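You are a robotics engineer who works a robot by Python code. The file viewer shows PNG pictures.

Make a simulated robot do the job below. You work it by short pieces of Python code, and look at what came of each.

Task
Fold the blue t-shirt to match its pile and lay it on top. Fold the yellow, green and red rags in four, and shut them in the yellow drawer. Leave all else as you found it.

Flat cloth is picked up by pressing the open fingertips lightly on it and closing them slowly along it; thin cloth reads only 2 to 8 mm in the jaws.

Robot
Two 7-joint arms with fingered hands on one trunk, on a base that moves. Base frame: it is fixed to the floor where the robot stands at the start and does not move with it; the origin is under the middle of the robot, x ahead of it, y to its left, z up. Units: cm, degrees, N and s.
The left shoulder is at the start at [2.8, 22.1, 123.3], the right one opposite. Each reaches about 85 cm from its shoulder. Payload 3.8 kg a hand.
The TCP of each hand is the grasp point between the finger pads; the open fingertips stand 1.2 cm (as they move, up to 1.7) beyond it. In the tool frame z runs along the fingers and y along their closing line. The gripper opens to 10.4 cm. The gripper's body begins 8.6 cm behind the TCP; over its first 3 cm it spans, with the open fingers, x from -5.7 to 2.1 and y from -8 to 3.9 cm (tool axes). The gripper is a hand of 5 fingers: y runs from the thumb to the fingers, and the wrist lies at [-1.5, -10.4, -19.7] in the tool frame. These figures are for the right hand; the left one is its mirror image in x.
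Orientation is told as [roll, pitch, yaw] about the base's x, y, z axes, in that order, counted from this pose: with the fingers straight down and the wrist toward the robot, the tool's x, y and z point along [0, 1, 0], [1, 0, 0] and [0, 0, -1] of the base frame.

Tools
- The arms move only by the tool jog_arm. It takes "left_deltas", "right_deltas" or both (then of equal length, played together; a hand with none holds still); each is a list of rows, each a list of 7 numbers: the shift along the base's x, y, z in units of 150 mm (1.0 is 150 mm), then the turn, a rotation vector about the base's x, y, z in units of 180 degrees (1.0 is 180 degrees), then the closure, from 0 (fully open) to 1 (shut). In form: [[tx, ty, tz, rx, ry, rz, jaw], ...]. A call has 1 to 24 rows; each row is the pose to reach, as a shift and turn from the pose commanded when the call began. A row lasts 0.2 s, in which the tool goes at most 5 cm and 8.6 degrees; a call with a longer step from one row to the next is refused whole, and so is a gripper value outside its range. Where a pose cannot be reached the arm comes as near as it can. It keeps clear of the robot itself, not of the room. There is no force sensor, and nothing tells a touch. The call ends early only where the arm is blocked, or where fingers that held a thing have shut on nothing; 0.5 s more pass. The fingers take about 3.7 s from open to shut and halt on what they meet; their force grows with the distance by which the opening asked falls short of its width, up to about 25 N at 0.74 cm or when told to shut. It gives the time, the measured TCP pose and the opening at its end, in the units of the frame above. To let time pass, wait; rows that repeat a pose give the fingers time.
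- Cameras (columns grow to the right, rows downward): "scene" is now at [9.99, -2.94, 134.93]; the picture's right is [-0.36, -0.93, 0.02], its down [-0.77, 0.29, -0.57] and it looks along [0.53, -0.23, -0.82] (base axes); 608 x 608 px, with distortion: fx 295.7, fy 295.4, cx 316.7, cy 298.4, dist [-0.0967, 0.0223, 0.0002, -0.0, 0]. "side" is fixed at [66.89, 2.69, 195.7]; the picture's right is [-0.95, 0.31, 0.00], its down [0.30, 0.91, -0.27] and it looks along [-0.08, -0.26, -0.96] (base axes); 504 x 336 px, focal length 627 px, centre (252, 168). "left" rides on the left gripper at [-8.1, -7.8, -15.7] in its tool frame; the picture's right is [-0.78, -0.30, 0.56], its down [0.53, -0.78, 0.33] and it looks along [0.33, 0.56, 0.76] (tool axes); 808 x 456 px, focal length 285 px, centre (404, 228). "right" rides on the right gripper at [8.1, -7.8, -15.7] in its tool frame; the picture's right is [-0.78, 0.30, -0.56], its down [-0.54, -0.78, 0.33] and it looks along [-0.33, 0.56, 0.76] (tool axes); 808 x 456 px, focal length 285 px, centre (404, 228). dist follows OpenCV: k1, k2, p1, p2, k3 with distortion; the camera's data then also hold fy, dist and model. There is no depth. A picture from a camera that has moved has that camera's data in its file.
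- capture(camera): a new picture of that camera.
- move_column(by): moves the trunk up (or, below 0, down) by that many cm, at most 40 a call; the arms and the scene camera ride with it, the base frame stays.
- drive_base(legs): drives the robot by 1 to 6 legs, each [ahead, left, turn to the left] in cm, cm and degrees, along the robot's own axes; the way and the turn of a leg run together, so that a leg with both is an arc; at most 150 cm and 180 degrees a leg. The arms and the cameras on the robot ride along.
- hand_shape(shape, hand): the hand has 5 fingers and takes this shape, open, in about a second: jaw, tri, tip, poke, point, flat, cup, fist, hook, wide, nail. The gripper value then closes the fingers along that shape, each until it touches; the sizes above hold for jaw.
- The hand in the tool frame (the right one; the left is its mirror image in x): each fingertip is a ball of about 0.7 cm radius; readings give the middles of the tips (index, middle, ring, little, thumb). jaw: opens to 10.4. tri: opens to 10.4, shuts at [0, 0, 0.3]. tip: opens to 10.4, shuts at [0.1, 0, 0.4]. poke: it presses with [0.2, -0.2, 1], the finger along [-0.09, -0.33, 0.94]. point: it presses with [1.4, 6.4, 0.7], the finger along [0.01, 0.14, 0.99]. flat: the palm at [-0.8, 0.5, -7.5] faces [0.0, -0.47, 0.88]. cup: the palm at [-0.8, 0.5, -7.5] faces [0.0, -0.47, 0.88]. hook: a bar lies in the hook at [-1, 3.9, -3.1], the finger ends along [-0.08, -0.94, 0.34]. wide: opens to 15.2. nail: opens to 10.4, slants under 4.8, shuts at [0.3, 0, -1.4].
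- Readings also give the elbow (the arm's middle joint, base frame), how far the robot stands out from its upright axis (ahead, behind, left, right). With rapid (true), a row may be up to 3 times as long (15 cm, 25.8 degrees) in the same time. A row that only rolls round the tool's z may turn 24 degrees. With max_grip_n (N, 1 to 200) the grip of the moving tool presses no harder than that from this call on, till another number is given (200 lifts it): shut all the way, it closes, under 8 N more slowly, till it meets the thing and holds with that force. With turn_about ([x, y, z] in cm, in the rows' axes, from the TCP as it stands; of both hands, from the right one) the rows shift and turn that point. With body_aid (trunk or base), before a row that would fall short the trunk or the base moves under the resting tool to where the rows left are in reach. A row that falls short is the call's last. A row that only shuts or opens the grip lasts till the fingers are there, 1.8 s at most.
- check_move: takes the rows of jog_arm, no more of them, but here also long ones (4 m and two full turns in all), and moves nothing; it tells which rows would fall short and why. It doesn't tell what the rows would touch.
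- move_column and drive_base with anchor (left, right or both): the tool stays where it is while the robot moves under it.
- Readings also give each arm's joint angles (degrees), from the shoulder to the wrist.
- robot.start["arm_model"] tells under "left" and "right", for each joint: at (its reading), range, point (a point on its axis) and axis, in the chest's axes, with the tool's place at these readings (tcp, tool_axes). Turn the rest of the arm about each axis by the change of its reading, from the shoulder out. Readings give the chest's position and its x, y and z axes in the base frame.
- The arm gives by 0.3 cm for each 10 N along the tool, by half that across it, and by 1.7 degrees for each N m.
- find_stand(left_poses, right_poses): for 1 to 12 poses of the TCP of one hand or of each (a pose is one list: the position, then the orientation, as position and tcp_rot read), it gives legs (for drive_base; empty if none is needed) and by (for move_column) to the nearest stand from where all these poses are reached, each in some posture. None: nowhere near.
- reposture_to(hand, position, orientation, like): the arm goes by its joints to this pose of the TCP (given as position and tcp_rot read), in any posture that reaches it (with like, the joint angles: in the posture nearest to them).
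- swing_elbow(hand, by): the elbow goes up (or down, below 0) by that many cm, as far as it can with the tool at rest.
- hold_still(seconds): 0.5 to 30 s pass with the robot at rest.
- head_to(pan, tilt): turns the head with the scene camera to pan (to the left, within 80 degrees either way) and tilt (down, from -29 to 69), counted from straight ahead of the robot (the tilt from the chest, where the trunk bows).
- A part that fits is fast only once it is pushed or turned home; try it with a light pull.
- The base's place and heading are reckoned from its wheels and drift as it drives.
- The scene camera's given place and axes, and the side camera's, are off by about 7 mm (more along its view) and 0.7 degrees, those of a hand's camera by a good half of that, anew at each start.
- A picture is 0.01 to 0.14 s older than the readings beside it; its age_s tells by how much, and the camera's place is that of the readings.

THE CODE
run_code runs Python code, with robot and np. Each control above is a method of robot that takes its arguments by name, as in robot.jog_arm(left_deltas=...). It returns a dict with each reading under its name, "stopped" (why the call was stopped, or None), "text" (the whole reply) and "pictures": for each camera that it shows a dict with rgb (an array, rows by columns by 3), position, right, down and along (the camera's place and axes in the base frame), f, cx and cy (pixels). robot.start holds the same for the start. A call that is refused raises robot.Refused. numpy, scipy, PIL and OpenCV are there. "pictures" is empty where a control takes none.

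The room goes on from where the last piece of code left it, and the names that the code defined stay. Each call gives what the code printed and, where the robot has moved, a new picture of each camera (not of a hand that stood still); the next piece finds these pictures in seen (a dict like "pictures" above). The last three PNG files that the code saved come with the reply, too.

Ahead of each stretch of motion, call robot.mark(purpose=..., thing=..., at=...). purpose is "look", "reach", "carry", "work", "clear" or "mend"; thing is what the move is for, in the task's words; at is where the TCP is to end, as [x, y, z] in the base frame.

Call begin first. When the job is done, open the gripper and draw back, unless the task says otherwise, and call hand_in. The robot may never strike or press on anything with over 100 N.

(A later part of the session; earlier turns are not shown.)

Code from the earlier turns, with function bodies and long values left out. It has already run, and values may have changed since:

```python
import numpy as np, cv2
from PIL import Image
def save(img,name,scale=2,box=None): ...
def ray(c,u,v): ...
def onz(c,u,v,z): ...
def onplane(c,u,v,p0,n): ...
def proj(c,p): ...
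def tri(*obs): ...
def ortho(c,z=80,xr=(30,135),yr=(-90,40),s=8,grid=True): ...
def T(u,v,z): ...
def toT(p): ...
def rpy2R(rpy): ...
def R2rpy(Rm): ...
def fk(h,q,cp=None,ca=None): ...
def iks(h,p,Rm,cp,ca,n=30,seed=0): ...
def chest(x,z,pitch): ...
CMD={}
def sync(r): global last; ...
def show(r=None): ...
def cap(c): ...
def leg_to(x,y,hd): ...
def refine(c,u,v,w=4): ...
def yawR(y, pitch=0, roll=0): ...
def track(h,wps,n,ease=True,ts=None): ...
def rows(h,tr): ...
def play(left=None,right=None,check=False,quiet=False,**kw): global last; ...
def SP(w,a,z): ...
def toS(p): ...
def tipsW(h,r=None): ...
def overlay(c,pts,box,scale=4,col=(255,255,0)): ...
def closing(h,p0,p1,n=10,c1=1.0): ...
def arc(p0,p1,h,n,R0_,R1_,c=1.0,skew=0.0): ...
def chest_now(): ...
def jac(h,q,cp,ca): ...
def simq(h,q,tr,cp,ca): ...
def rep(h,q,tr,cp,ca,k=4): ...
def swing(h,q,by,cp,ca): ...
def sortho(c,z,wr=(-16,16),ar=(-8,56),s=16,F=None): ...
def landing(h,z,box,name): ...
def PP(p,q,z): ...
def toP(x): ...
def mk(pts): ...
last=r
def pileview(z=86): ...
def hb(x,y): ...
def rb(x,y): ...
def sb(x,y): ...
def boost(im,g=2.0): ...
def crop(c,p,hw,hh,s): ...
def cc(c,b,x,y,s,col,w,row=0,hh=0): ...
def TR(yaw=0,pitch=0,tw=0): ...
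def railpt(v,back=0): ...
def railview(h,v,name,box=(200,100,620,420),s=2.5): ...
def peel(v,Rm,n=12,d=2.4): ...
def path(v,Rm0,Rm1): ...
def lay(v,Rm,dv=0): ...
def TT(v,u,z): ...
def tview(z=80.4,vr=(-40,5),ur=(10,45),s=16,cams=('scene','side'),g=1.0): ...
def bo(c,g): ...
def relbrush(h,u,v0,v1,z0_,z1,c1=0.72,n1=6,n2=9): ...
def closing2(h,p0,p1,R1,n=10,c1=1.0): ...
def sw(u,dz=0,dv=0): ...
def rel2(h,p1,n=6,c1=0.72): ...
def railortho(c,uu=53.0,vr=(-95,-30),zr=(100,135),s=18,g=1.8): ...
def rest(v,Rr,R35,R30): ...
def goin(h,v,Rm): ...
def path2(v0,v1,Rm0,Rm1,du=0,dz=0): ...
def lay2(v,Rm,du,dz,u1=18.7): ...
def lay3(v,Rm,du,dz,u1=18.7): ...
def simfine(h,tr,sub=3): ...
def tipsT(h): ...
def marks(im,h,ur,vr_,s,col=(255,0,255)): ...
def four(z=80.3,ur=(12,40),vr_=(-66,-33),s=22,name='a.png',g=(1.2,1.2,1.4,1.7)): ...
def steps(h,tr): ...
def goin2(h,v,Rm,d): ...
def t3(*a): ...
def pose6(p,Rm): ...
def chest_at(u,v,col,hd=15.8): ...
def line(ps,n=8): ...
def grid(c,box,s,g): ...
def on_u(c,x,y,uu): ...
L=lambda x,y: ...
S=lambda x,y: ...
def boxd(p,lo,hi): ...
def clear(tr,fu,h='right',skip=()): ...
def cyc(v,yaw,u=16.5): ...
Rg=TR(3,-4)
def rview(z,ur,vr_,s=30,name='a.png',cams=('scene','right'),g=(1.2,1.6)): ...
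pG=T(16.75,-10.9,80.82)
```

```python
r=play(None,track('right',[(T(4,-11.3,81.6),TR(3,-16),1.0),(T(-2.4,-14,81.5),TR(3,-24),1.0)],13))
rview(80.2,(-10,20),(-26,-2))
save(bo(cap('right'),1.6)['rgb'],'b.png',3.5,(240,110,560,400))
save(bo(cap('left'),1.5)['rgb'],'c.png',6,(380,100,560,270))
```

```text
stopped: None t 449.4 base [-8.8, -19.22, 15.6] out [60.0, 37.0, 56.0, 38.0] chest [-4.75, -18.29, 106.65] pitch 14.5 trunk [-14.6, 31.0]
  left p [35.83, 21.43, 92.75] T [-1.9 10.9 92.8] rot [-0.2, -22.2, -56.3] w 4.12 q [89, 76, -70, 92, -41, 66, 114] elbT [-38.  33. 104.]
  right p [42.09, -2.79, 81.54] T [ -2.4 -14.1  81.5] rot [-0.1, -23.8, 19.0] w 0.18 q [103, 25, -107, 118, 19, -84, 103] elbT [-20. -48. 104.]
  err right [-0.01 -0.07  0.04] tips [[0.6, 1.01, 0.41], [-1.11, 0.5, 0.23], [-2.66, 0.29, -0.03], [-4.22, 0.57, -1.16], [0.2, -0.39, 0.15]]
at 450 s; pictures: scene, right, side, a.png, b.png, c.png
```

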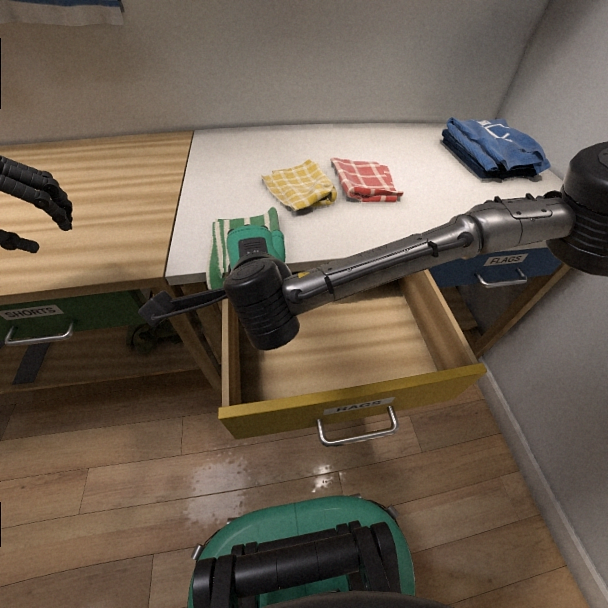

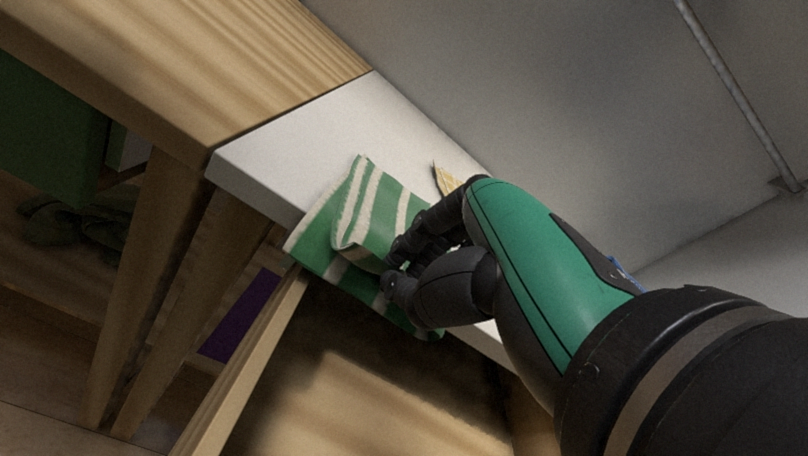

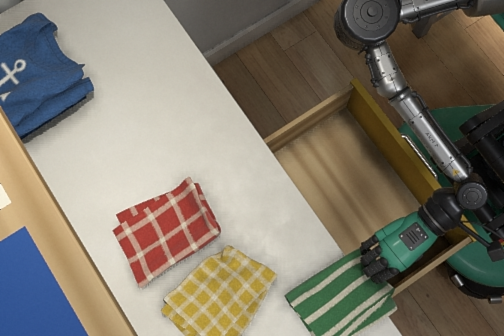

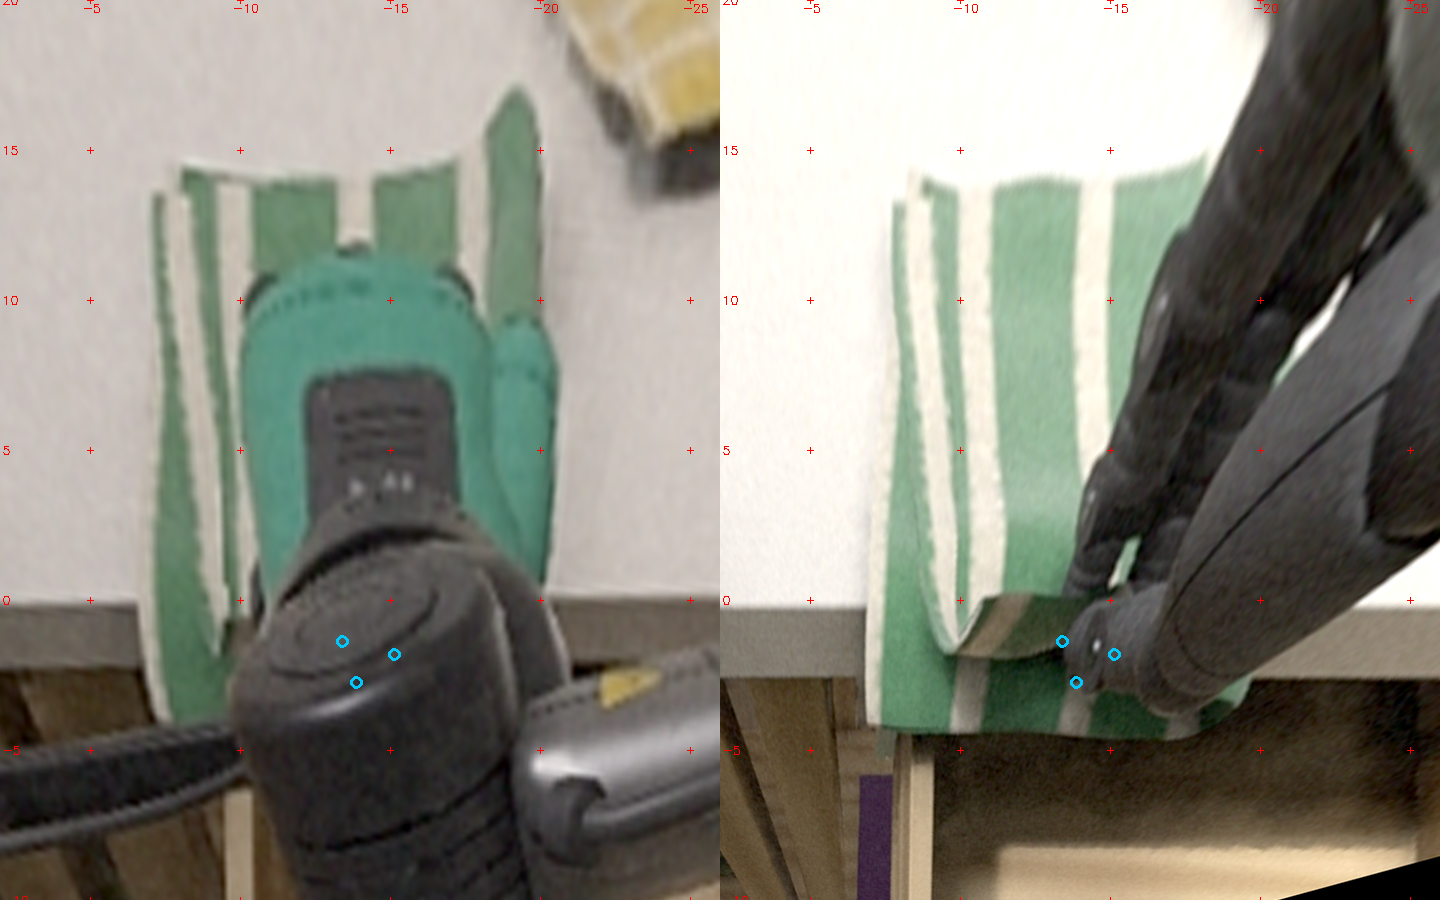

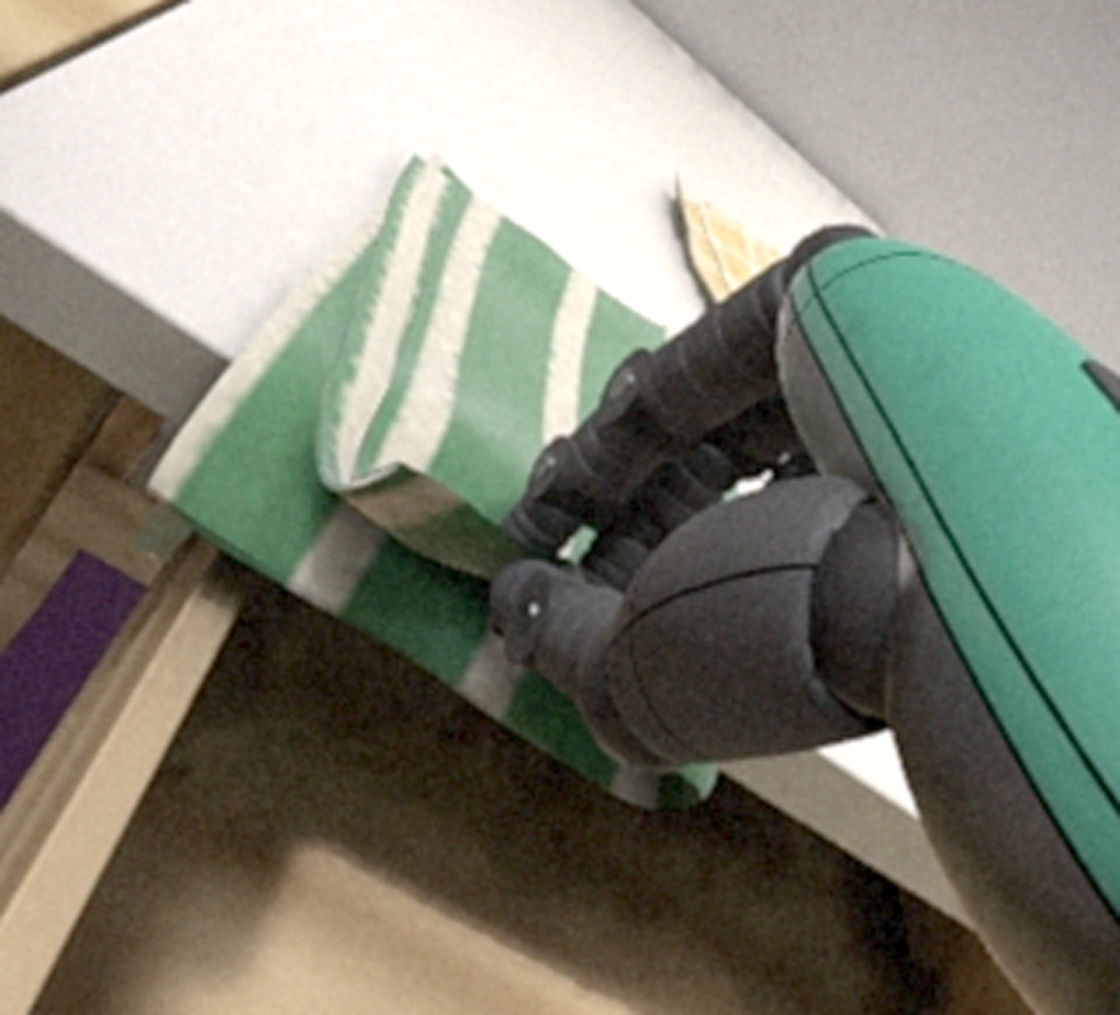

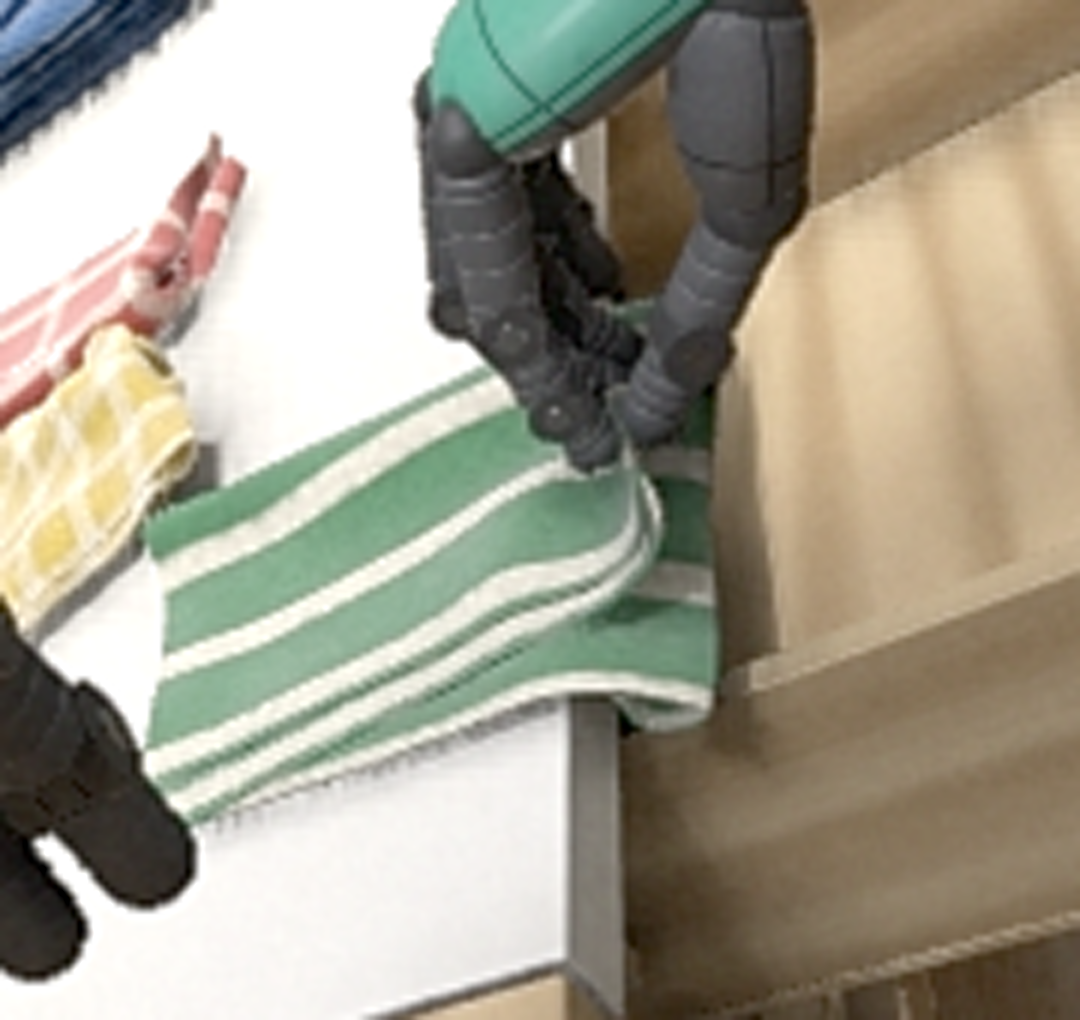

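```python
cs,cl,cr=cap('scene'),cap('left'),cap('right')
RC=lambda c,x,y:(c,x+4.7,y+3.0)
for nm,a in (('low corner',((cl,498.7,214.5),RC(cr,282.4,248.6))),('low mid',((cl,498.2,176.5),RC(cr,378.1,309.5))),('low stripe',((cl,498.5,197),RC(cr,330,280.5))),('table corner',((cl,474,260.5),RC(cr,214,150)))):
    o=tri(*a); print(nm,toT(o[0]).round(2),o[1])
print(tipsT('right'))
Image.fromarray(overlay(bo(cl,1.5),list(tipsW('right')),(420,110,540,240),8,(0,255,255))).save('a.png')
```

```text
low corner [-2.9  -7.03 79.19] [0.17, 0.17]
low mid [ -3.37 -14.36  79.53] [0.23, 0.23]
low stripe [ -2.95 -10.64  79.01] [0.17, 0.17]
table corner [ 0.28 -0.17 79.95] [0.04, 0.04]
[[-1.38, -13.4, 81.57], [-1.82, -15.14, 81.53], [-2.03, -16.7, 81.69], [-2.14, -18.27, 82.84], [-2.74, -13.88, 81.25]]
at 450 s; pictures: a.png
```

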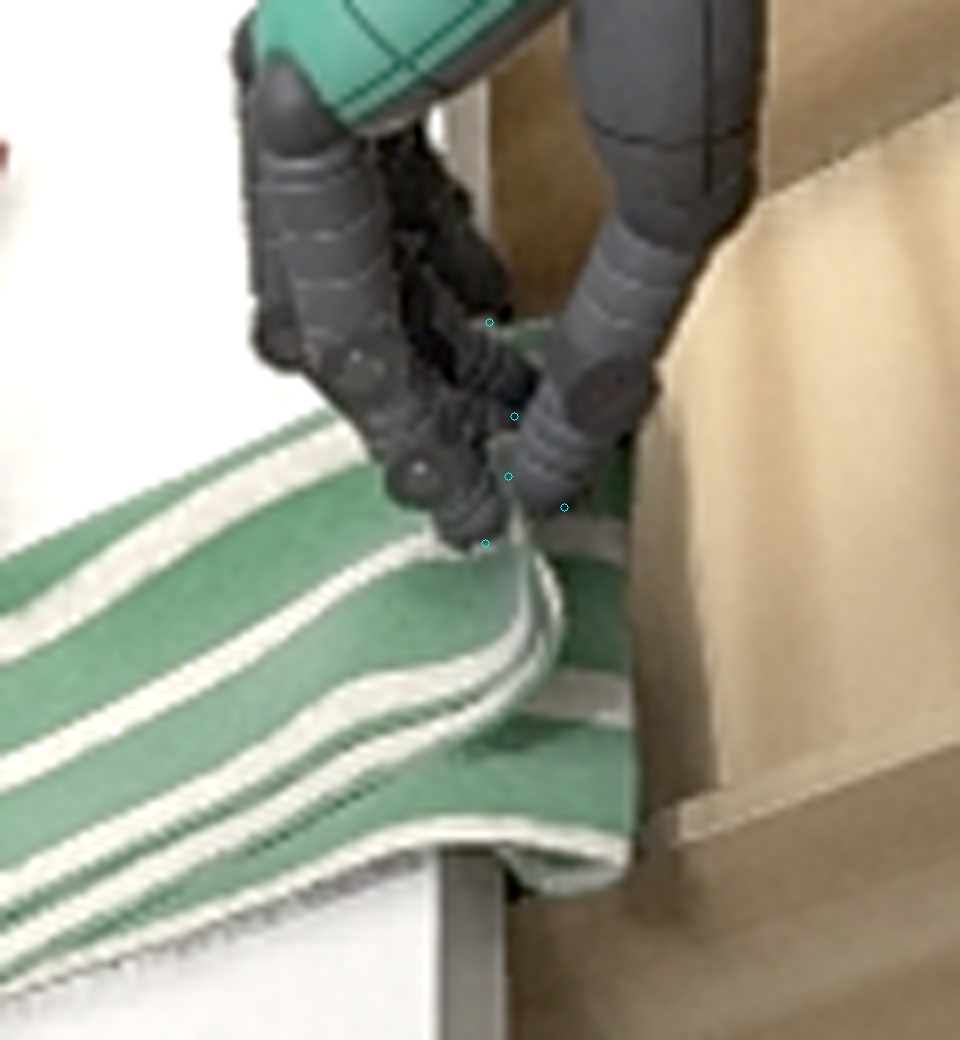

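```python
cp,ca=chest_now()
Ro=TR(3,-48)
t1=track('right',[(T(-3.5,-13.0,81.3),TR(3,-34),1.0)],4)
sv=list(CMD['right']); CMD['right']=list(t1[-1])
t2=track('right',[(T(-3.9,-12.9,82.2),TR(3,-38),0.7),(T(-4.4,-13,82.4),TR(3,-44),0.42),(T(-4.2,-13,80.3),Ro,0.35)],13,ease=False,ts=[5,10,13])
CMD['right']=sv
rep('right',last['right_joint angles'],t1+t2,cp,ca,4)
print([(i,float(c[0]),c[1],c[2]) for i,c in enumerate(clear(t1+t2,-22.0)) if c[0]<4])
txt=robot.check_move(right_deltas=rows('right',t1+t2))['text']; print(txt)
if txt.startswith('every row'):
    r=play(None,t1+t2); print(tipsT('right'))
    save(bo(cap('right'),1.8)['rgb'],'b.png',3.5,(240,130,560,420))
    save(bo(cap('left'),1.5)['rgb'],'c.png',6,(400,100,580,270))
```

```text
right 0 [103, 24, -108, 119, 16, -86, 105] elbT [-20. -48. 104.] wrT [-21. -16.  95.] res 0.0
   right 4 [101, 21, -112, 120, 5, -92, 110] elbT [-20. -46. 103.] wrT [-23. -16.  92.] res 0.0
   right 8 [101, 20, -113, 121, 2, -95, 111] elbT [-20. -46. 103.] wrT [-24. -15.  91.] res 0.0
   right 12 [101, 19, -116, 121, -4, -98, 113] elbT [-20. -45. 102.] wrT [-25. -16.  90.] res 0.0
   right 16 [98, 17, -121, 117, -12, -101, 117] elbT [-20. -44. 101.] wrT [-26. -16.  86.] res 0.0
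[(0, 1.3, 'top', 0), (1, 1.5, 'top', 0), (2, 1.6, 'top', 0), (3, 1.8, 'top', 0), (4, 2.1, 'top', 0), (5, 2.4, 'top', 0), (6, 2.6, 'top', 0), (7, 2.8, 'top', 0), (8, 3.0, 'top', 0), (9, 3.1, 'top', 0), (10, 3.3, 'top', 0), (11, 3.4, 'top', 0), (12, 3.6, 'lw', 3), (13, 3.6, 'lw', 3), (14, 3.3, 'lw', 3), (15, 2.8, 'top', 0), (16, 2.1, 'top', 0)]
every row is in reach
right fingertips at the last pose, as now bent (base frame): [[40.8, -1.4, 80.8], [40.9, -3.2, 80.6], [41.1, -4.8, 80.6], [40.9, -6.4, 81.5], [39.8, -2.1, 80.0]]
stopped: None t 453.3 base [-8.8, -19.22, 15.6] out [60.0, 37.0, 56.0, 36.0] chest [-4.78, -18.28, 106.75] pitch 14.4 trunk [-14.6, 31.0]
  left p [35.85, 21.45, 92.72] T [-1.8 11.  92.7] rot [-0.2, -22.2, -56.3] w 4.12 q [89, 76, -70, 92, -41, 65, 114] elbT [-38.  34. 104.]
  right p [40.05, -2.23, 80.33] T [ -4.2 -13.   80.3] rot [-0.2, -47.9, 19.2] w 6.82 q [98, 16, -121, 117, -11, -101, 117] elbT [-20. -44. 101.]
  err right [-0.05  0.02  0.03] tips [[0.6, 4.0, 0.39], [-1.29, 3.96, 0.4], [-2.72, 4.05, 0.1], [-4.24, 4.33, -1.29], [-0.12, -4.2, 0.28]]
[[-1.31, -12.19, 83.04], [-1.22, -14.08, 83.0], [-1.3, -15.52, 83.27], [-2.06, -17.08, 84.42], [-6.84, -13.24, 77.03]]
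at 453 s; pictures: scene, right, side, b.png, c.png
```

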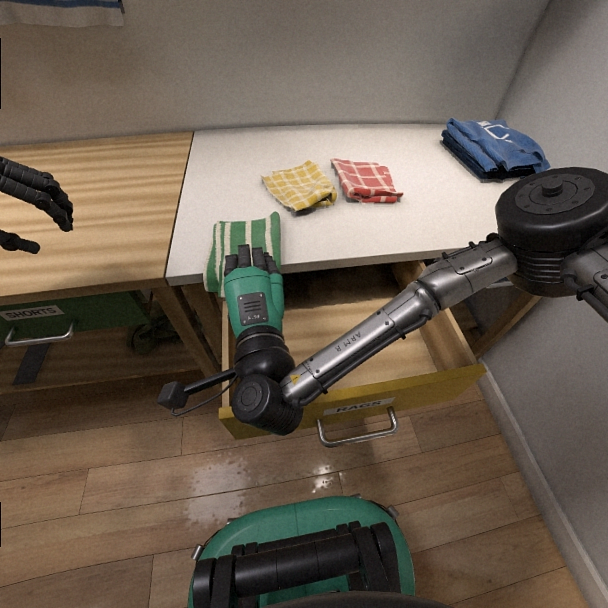

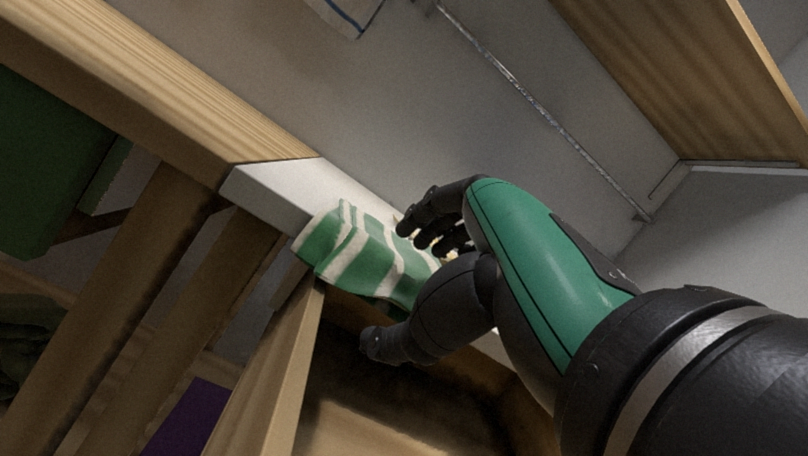

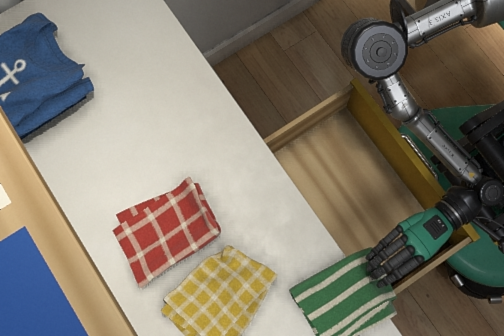

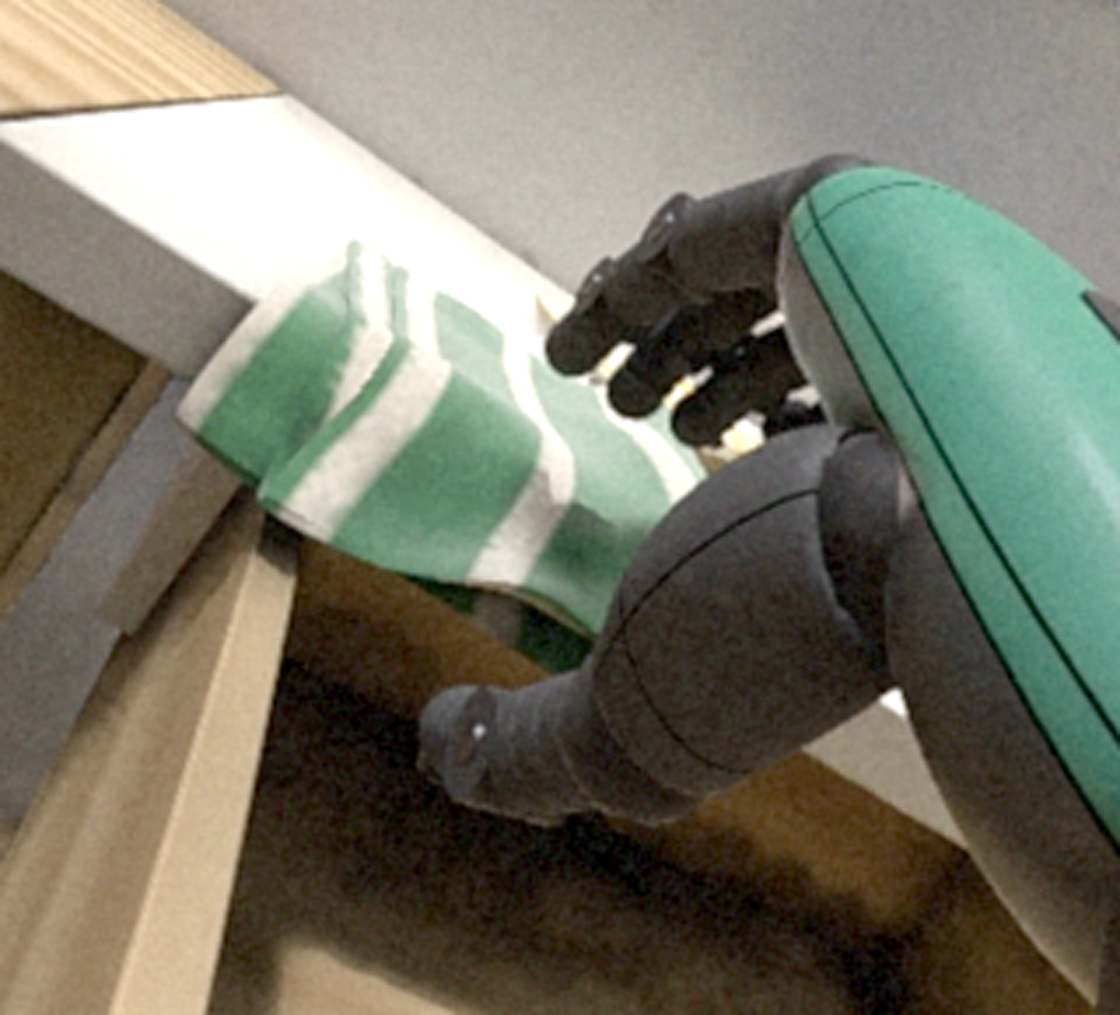

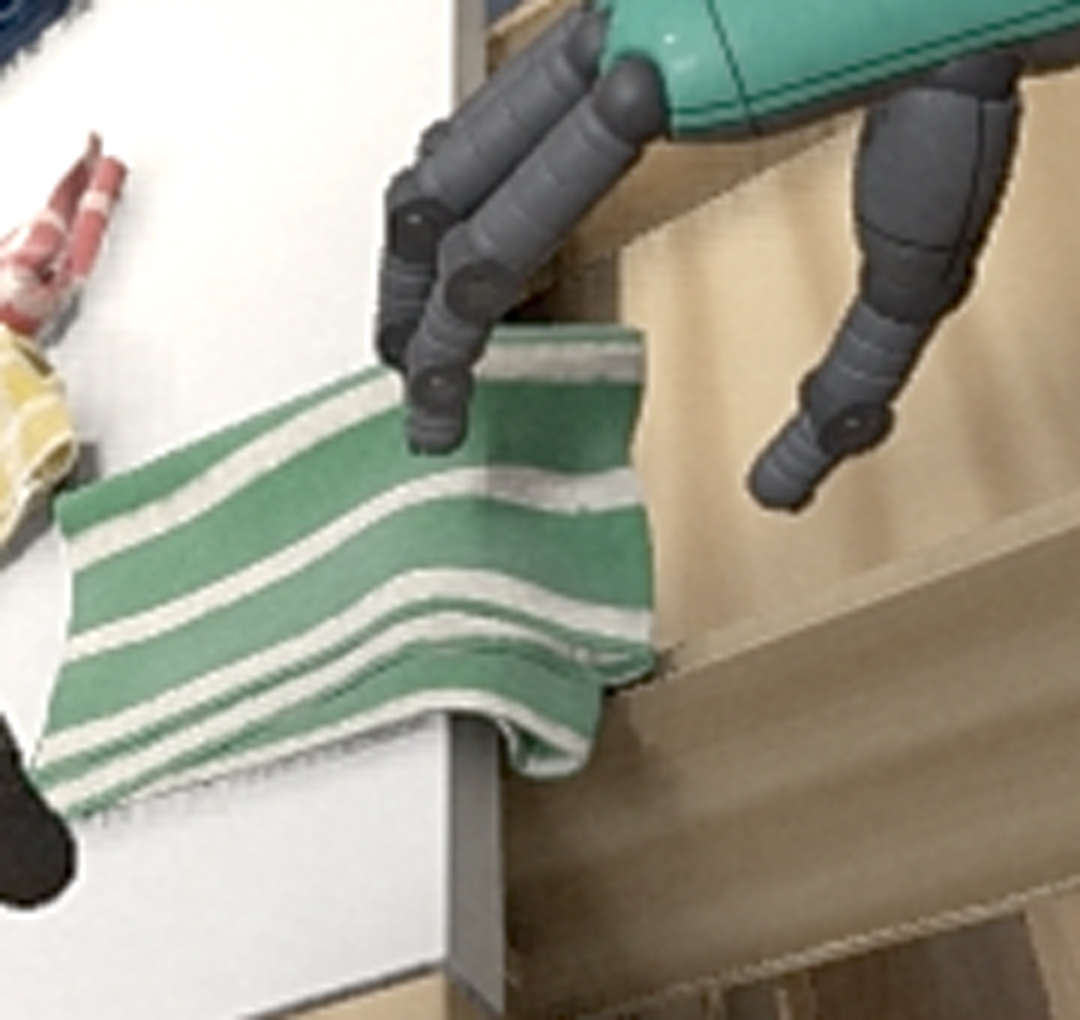

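```python
cs,cl,cr=cap('scene'),cap('left'),cap('right')
for uu in (-2.5,-3,-3.5,-4): print(uu,on_u(cr,382.4+4.7,313.8+3,uu).round(2),on_u(cr,402+4.7,322+3,uu).round(2))
for nm,a in (('up corner',((cl,508.5,210),RC(cr,313.5,271))),('up mid',((cl,506,180.5),RC(cr,381.5,296))),('low corner',((cl,497.5,225),RC(cr,290.3,247.5)))):
    o=tri(*a); print(nm,toT(o[0]).round(2),o[1])
```

```text
-2.5 [ -2.5  -14.44  76.98] [ -2.5  -16.15  77.19]
-3 [ -3.   -14.21  77.19] [ -3.   -15.87  77.4 ]
-3.5 [ -3.5  -13.98  77.41] [ -3.5  -15.6   77.61]
-4 [ -4.   -13.75  77.62] [ -4.   -15.32  77.82]
up corner [-3.71 -8.38 77.91] [0.28, 0.28]
up mid [ -4.18 -13.02  79.05] [0.36, 0.36]
low corner [-2.05 -6.41 77.84] [0.29, 0.29]
at 453 s; pictures: none, as the robot has not moved
```

```python
def underpinch(v,Rm,n=16,dz=0):
    return track('right',[(T(1.1,v,79.9+dz),Rm,0.46),(T(-0.3,v,80.5+dz),Rm,0.71),(T(-1.2,v,80.67+dz),Rm,0.9),(T(-1.65,v,80.5+dz),Rm,1.0)],n,ease=False,ts=[26,51,70,80])
vg=-13.1
t1=track('right',[(T(-3.2,vg,79.2),Ro,0.22),(T(2.3,vg,79.1),Ro,0.2)],9,ts=[3,9])
print([(i,float(c[0]),c[1],c[2]) for i,c in enumerate(clear(t1,-22.0,skip=('top',))) if c[0]<3])
txt=robot.check_move(right_deltas=rows('right',t1))['text']; print(txt)
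robot.mark(purpose='reach',thing='green rag',at=[float(x) for x in T(-1.65,vg,80.5)])
r=play(None,t1); print(tipsT('right'))
save(bo(cap('right'),1.8)['rgb'],'b.png',3.5,(240,130,560,420))
save(bo(cap('left'),1.5)['rgb'],'c.png',6,(400,100,580,270))
```

```text
[(0, 2.3, 'lw', 3), (1, 2.3, 'lw', 3), (2, 2.3, 'lw', 3), (3, 2.4, 'lw', 3), (4, 2.4, 'lw', 3), (5, 2.4, 'lw', 3), (6, 2.4, 'lw', 3), (7, 2.4, 'lw', 3), (8, 2.3, 'lw', 3)]
every row is in reach
right fingertips at the last pose, as now bent (base frame): [[49.0, 0.9, 81.9], [49.5, -0.8, 81.9], [49.9, -2.2, 82.2], [49.5, -3.9, 83.2], [43.9, -1.5, 75.8]]
stopped: None t 455.8 base [-8.8, -19.22, 15.6] out [63.0, 37.0, 56.0, 36.0] chest [-4.81, -18.29, 106.77] pitch 14.4 trunk [-14.6, 31.0]
  left p [35.83, 21.44, 92.74] T [-1.9 11.  92.7] rot [-0.2, -22.2, -56.3] w 4.12 q [89, 76, -70, 92, -41, 65, 113] elbT [-38.  34. 104.]
  right p [46.37, -0.61, 79.15] T [  2.3 -13.1  79.2] rot [-0.2, -47.8, 19.2] w 8.44 q [98, 17, -120, 106, -11, -89, 119] elbT [-20. -44. 101.]
  err right [-0.01 -0.03  0.05] tips [[0.72, 4.86, 0.31], [-1.05, 4.78, 0.38], [-2.83, 4.81, 0.07], [-4.2, 4.95, -1.53], [-0.04, -5.03, 0.28]]
[[5.73, -12.2, 82.54], [5.83, -13.97, 82.44], [5.72, -15.76, 82.67], [4.71, -17.19, 83.85], [-0.88, -13.36, 75.24]]
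at 456 s; pictures: scene, right, side, b.png, c.png
```

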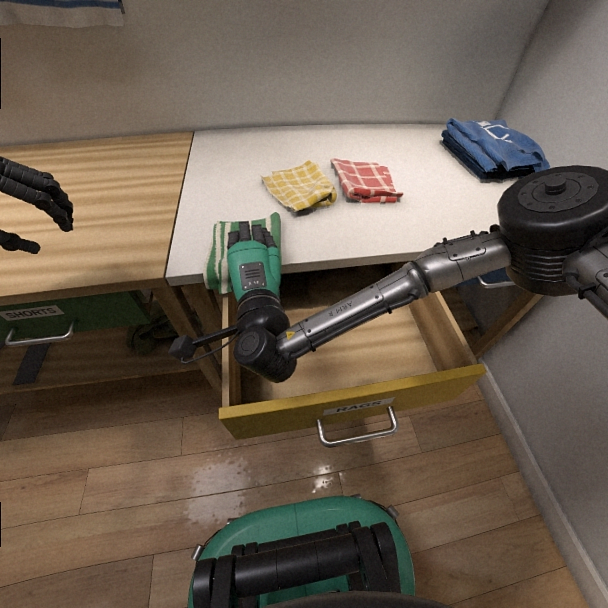

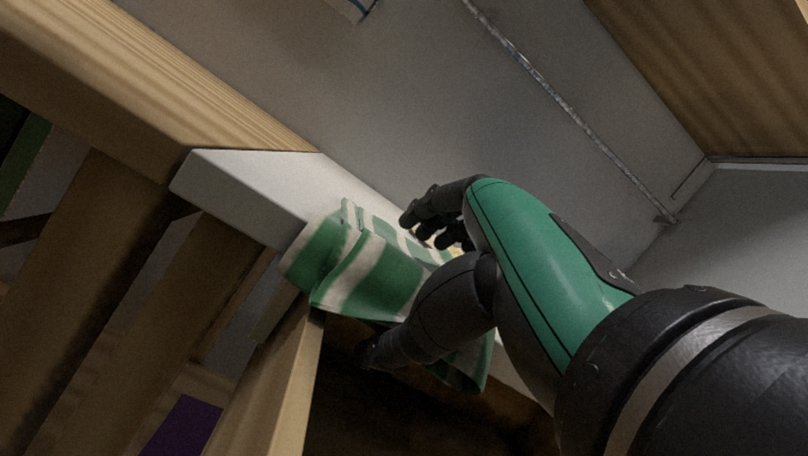

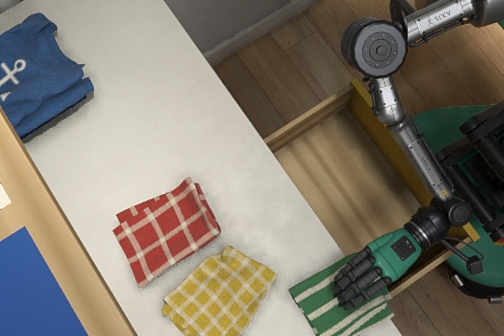

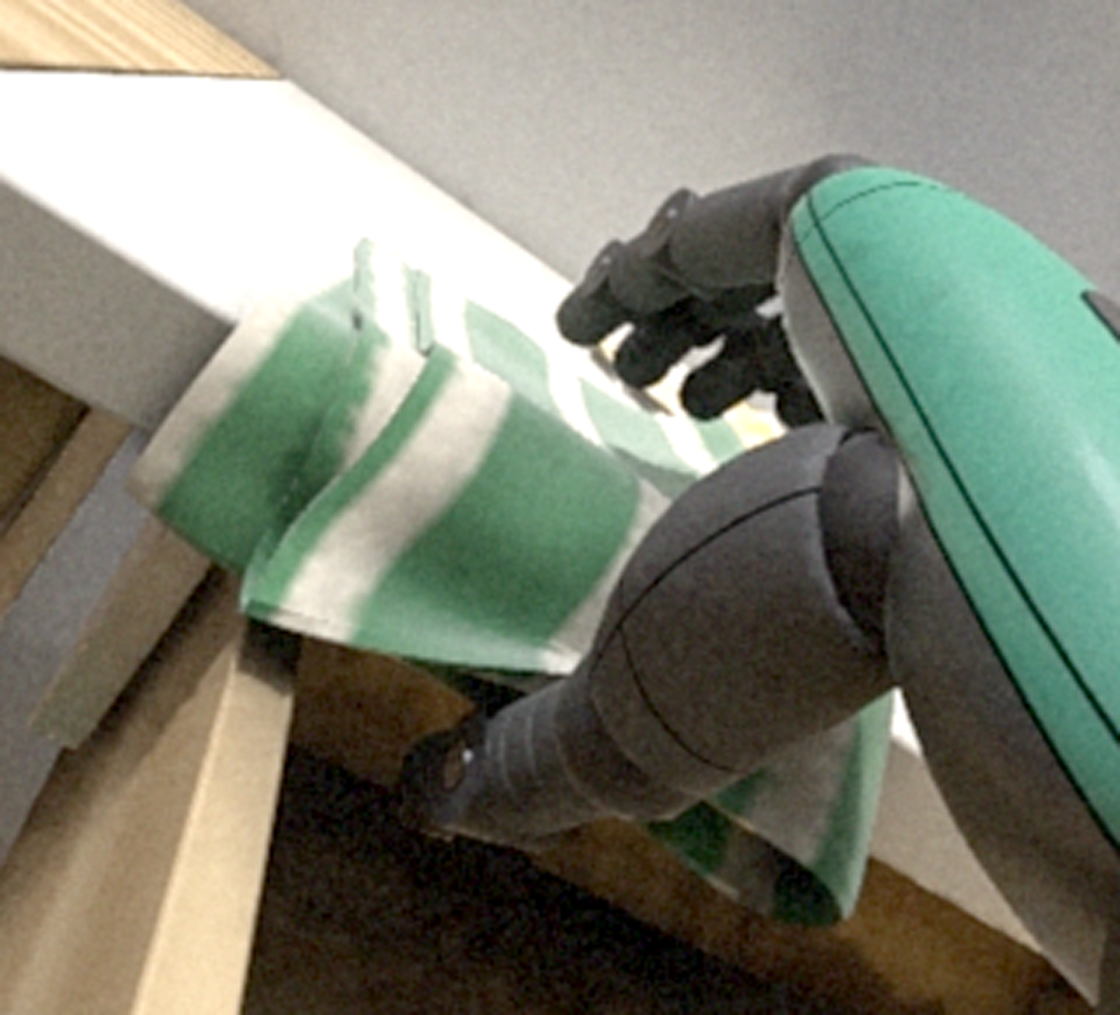

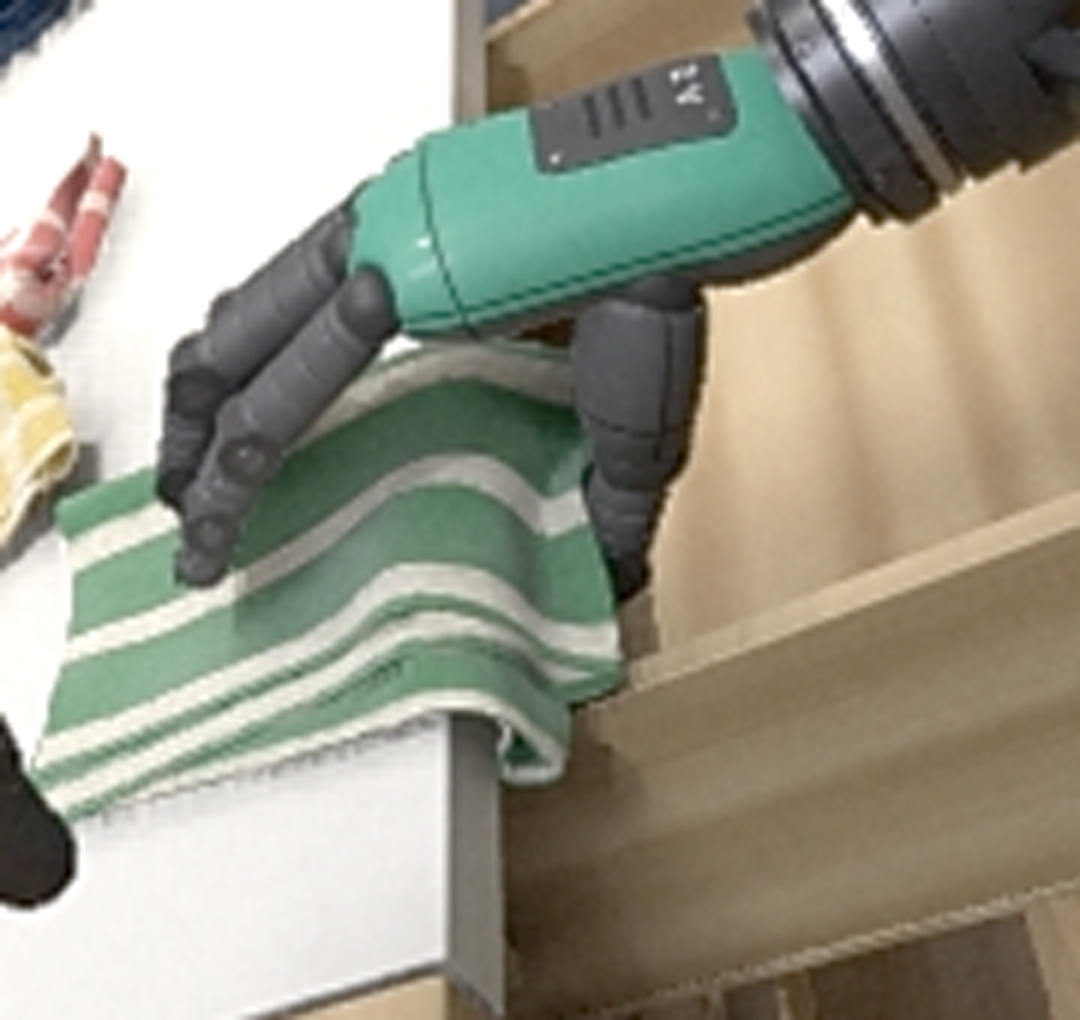

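```python
def underpinch(v,Rm,n=17,dz=0):
    return track('right',[(T(0.5,v,79.8+dz),Rm,0.46),(T(-0.8,v,80.5+dz),Rm,0.71),(T(-1.4,v,80.7+dz),Rm,0.9),(T(-1.7,v,80.6+dz),Rm,1.0)],n,ease=False,ts=[26,51,70,80])
tr=underpinch(vg,Ro); tr+=[tr[-1]]
r=play(None,tr,max_grip_n=16); print(tipsT('right'))
save(bo(cap('right'),1.8)['rgb'],'b.png',3.5,(240,130,560,420))
save(bo(cap('left'),1.5)['rgb'],'c.png',6,(400,100,580,270))
```

```text
stopped: None t 459.8 base [-8.8, -19.22, 15.6] out [60.0, 37.0, 56.0, 36.0] chest [-4.76, -18.28, 106.66] pitch 14.5 trunk [-14.6, 31.0]
  left p [35.83, 21.44, 92.74] T [-1.9 11.  92.7] rot [-0.2, -22.2, -56.3] w 4.12 q [89, 76, -70, 92, -41, 66, 114] elbT [-38.  33. 104.]
  right p [42.46, -1.7, 80.59] T [ -1.8 -13.1  80.6] rot [-0.2, -47.9, 19.2] w 0.0 q [99, 18, -120, 114, -11, -96, 117] elbT [-20. -45. 101.]
  err right [-0.07 -0.03 -0.01] tips [[0.6, 0.54, 0.57], [-1.1, 0.24, 0.53], [-2.81, 0.09, 0.11], [-4.26, 0.27, -1.13], [-0.02, -1.23, 0.43]]
[[-1.03, -12.47, 80.61], [-1.16, -14.18, 80.42], [-1.48, -15.91, 80.59], [-2.19, -17.4, 81.56], [-2.28, -13.16, 79.39]]
at 460 s; pictures: scene, right, side, b.png, c.png
```

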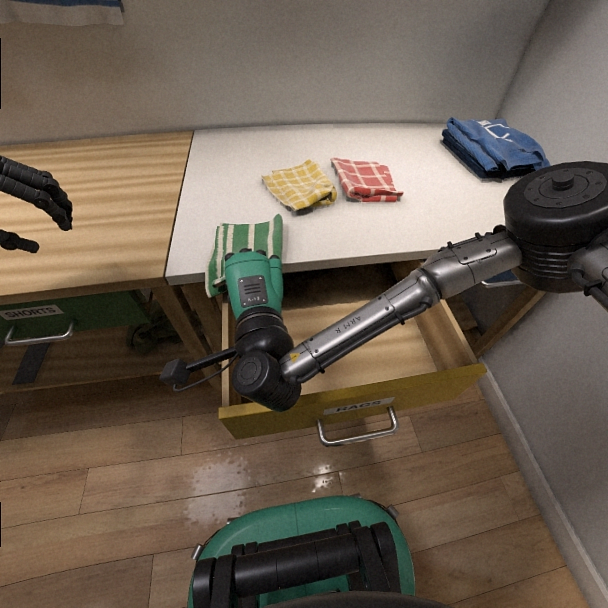

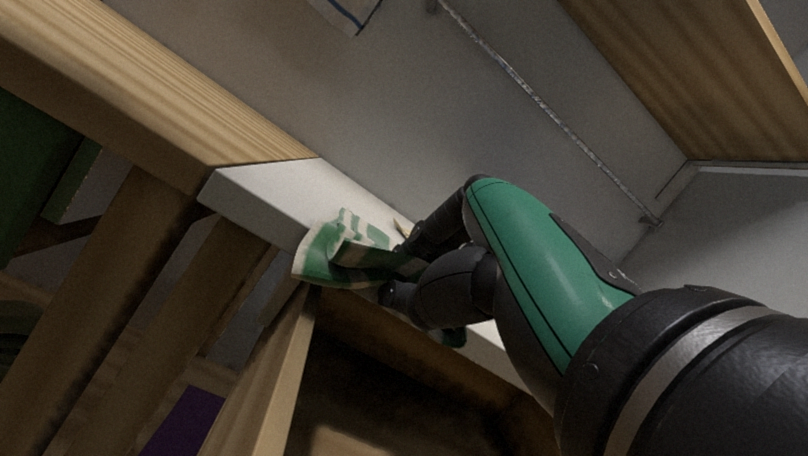

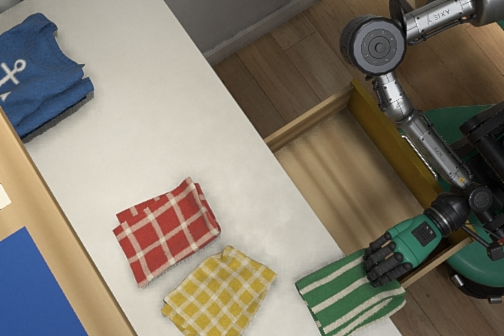

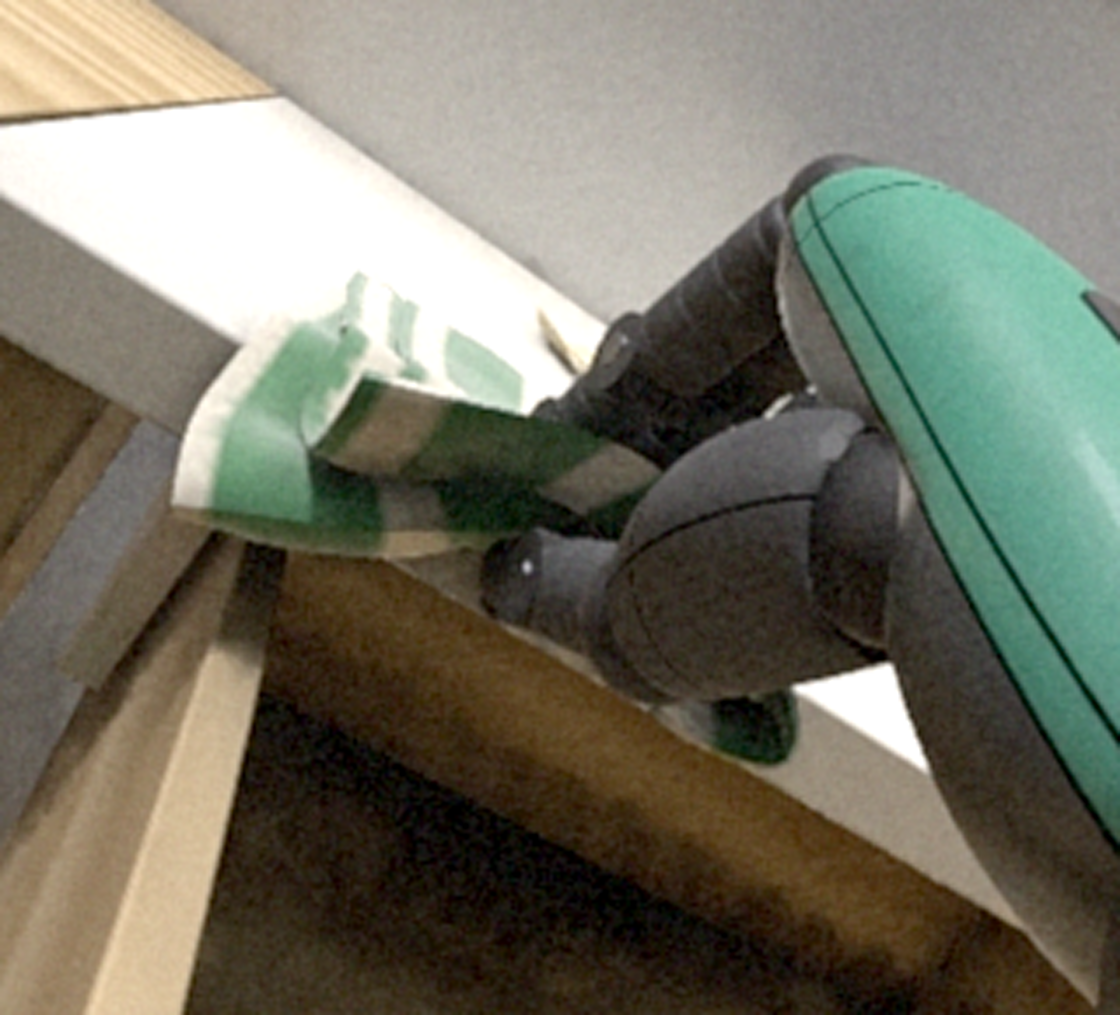

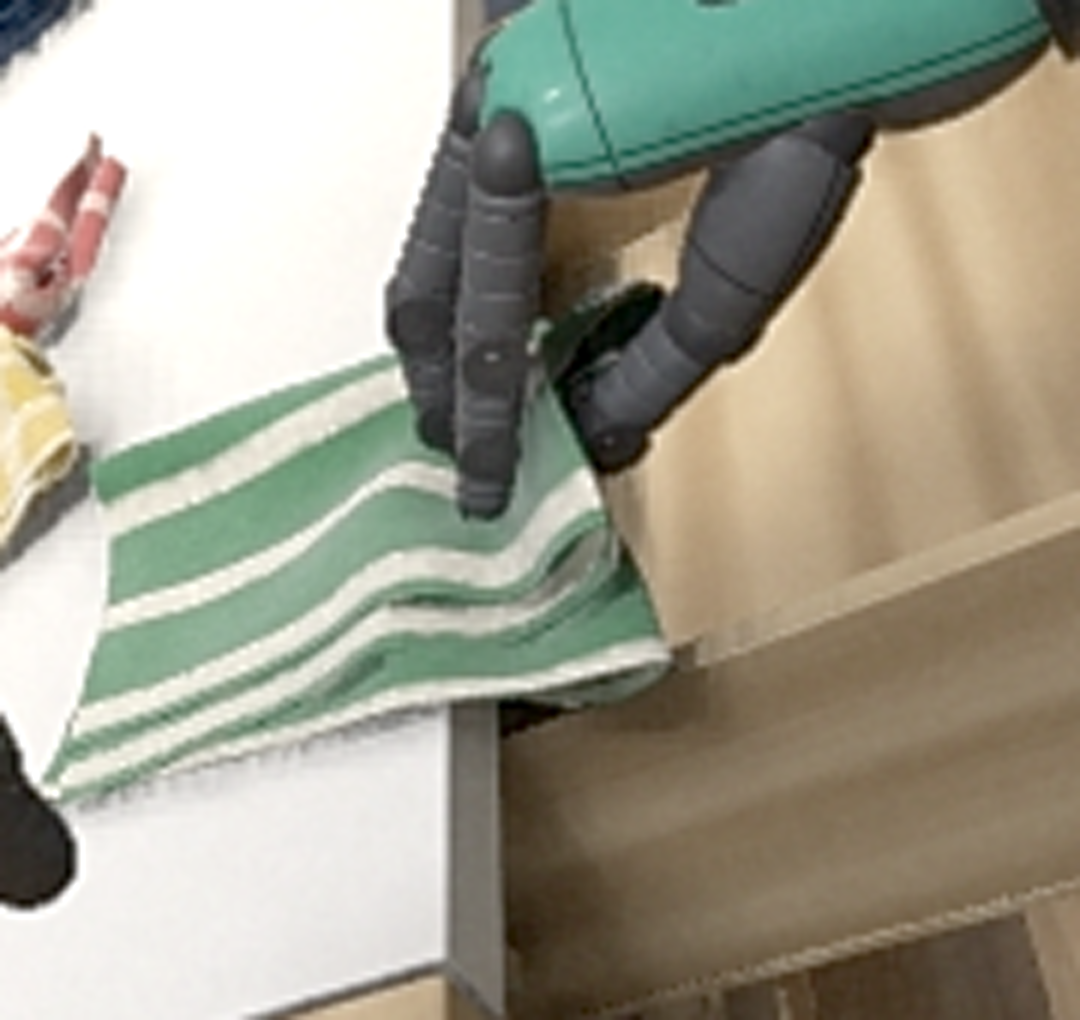

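```python
ims=[cap('right')['rgb'].astype(float) for i in range(1)]
im=np.mean(ims,0); im=np.clip((im/255)**0.6*330,0,255).astype(np.uint8)
save(im,'b.png',7,(310,225,480,360))
im=cap('left')['rgb'].astype(float); im=np.clip((im/255)**0.6*300,0,255).astype(np.uint8)
save(im,'c.png',12,(460,135,535,225))
im=cap('side')['rgb'].astype(float); im=np.clip((im/255)**0.6*300,0,255).astype(np.uint8)
save(im,'a.png',8,(290,215,430,336))
```

```text
at 460 s; pictures: b.png, c.png, a.png
```

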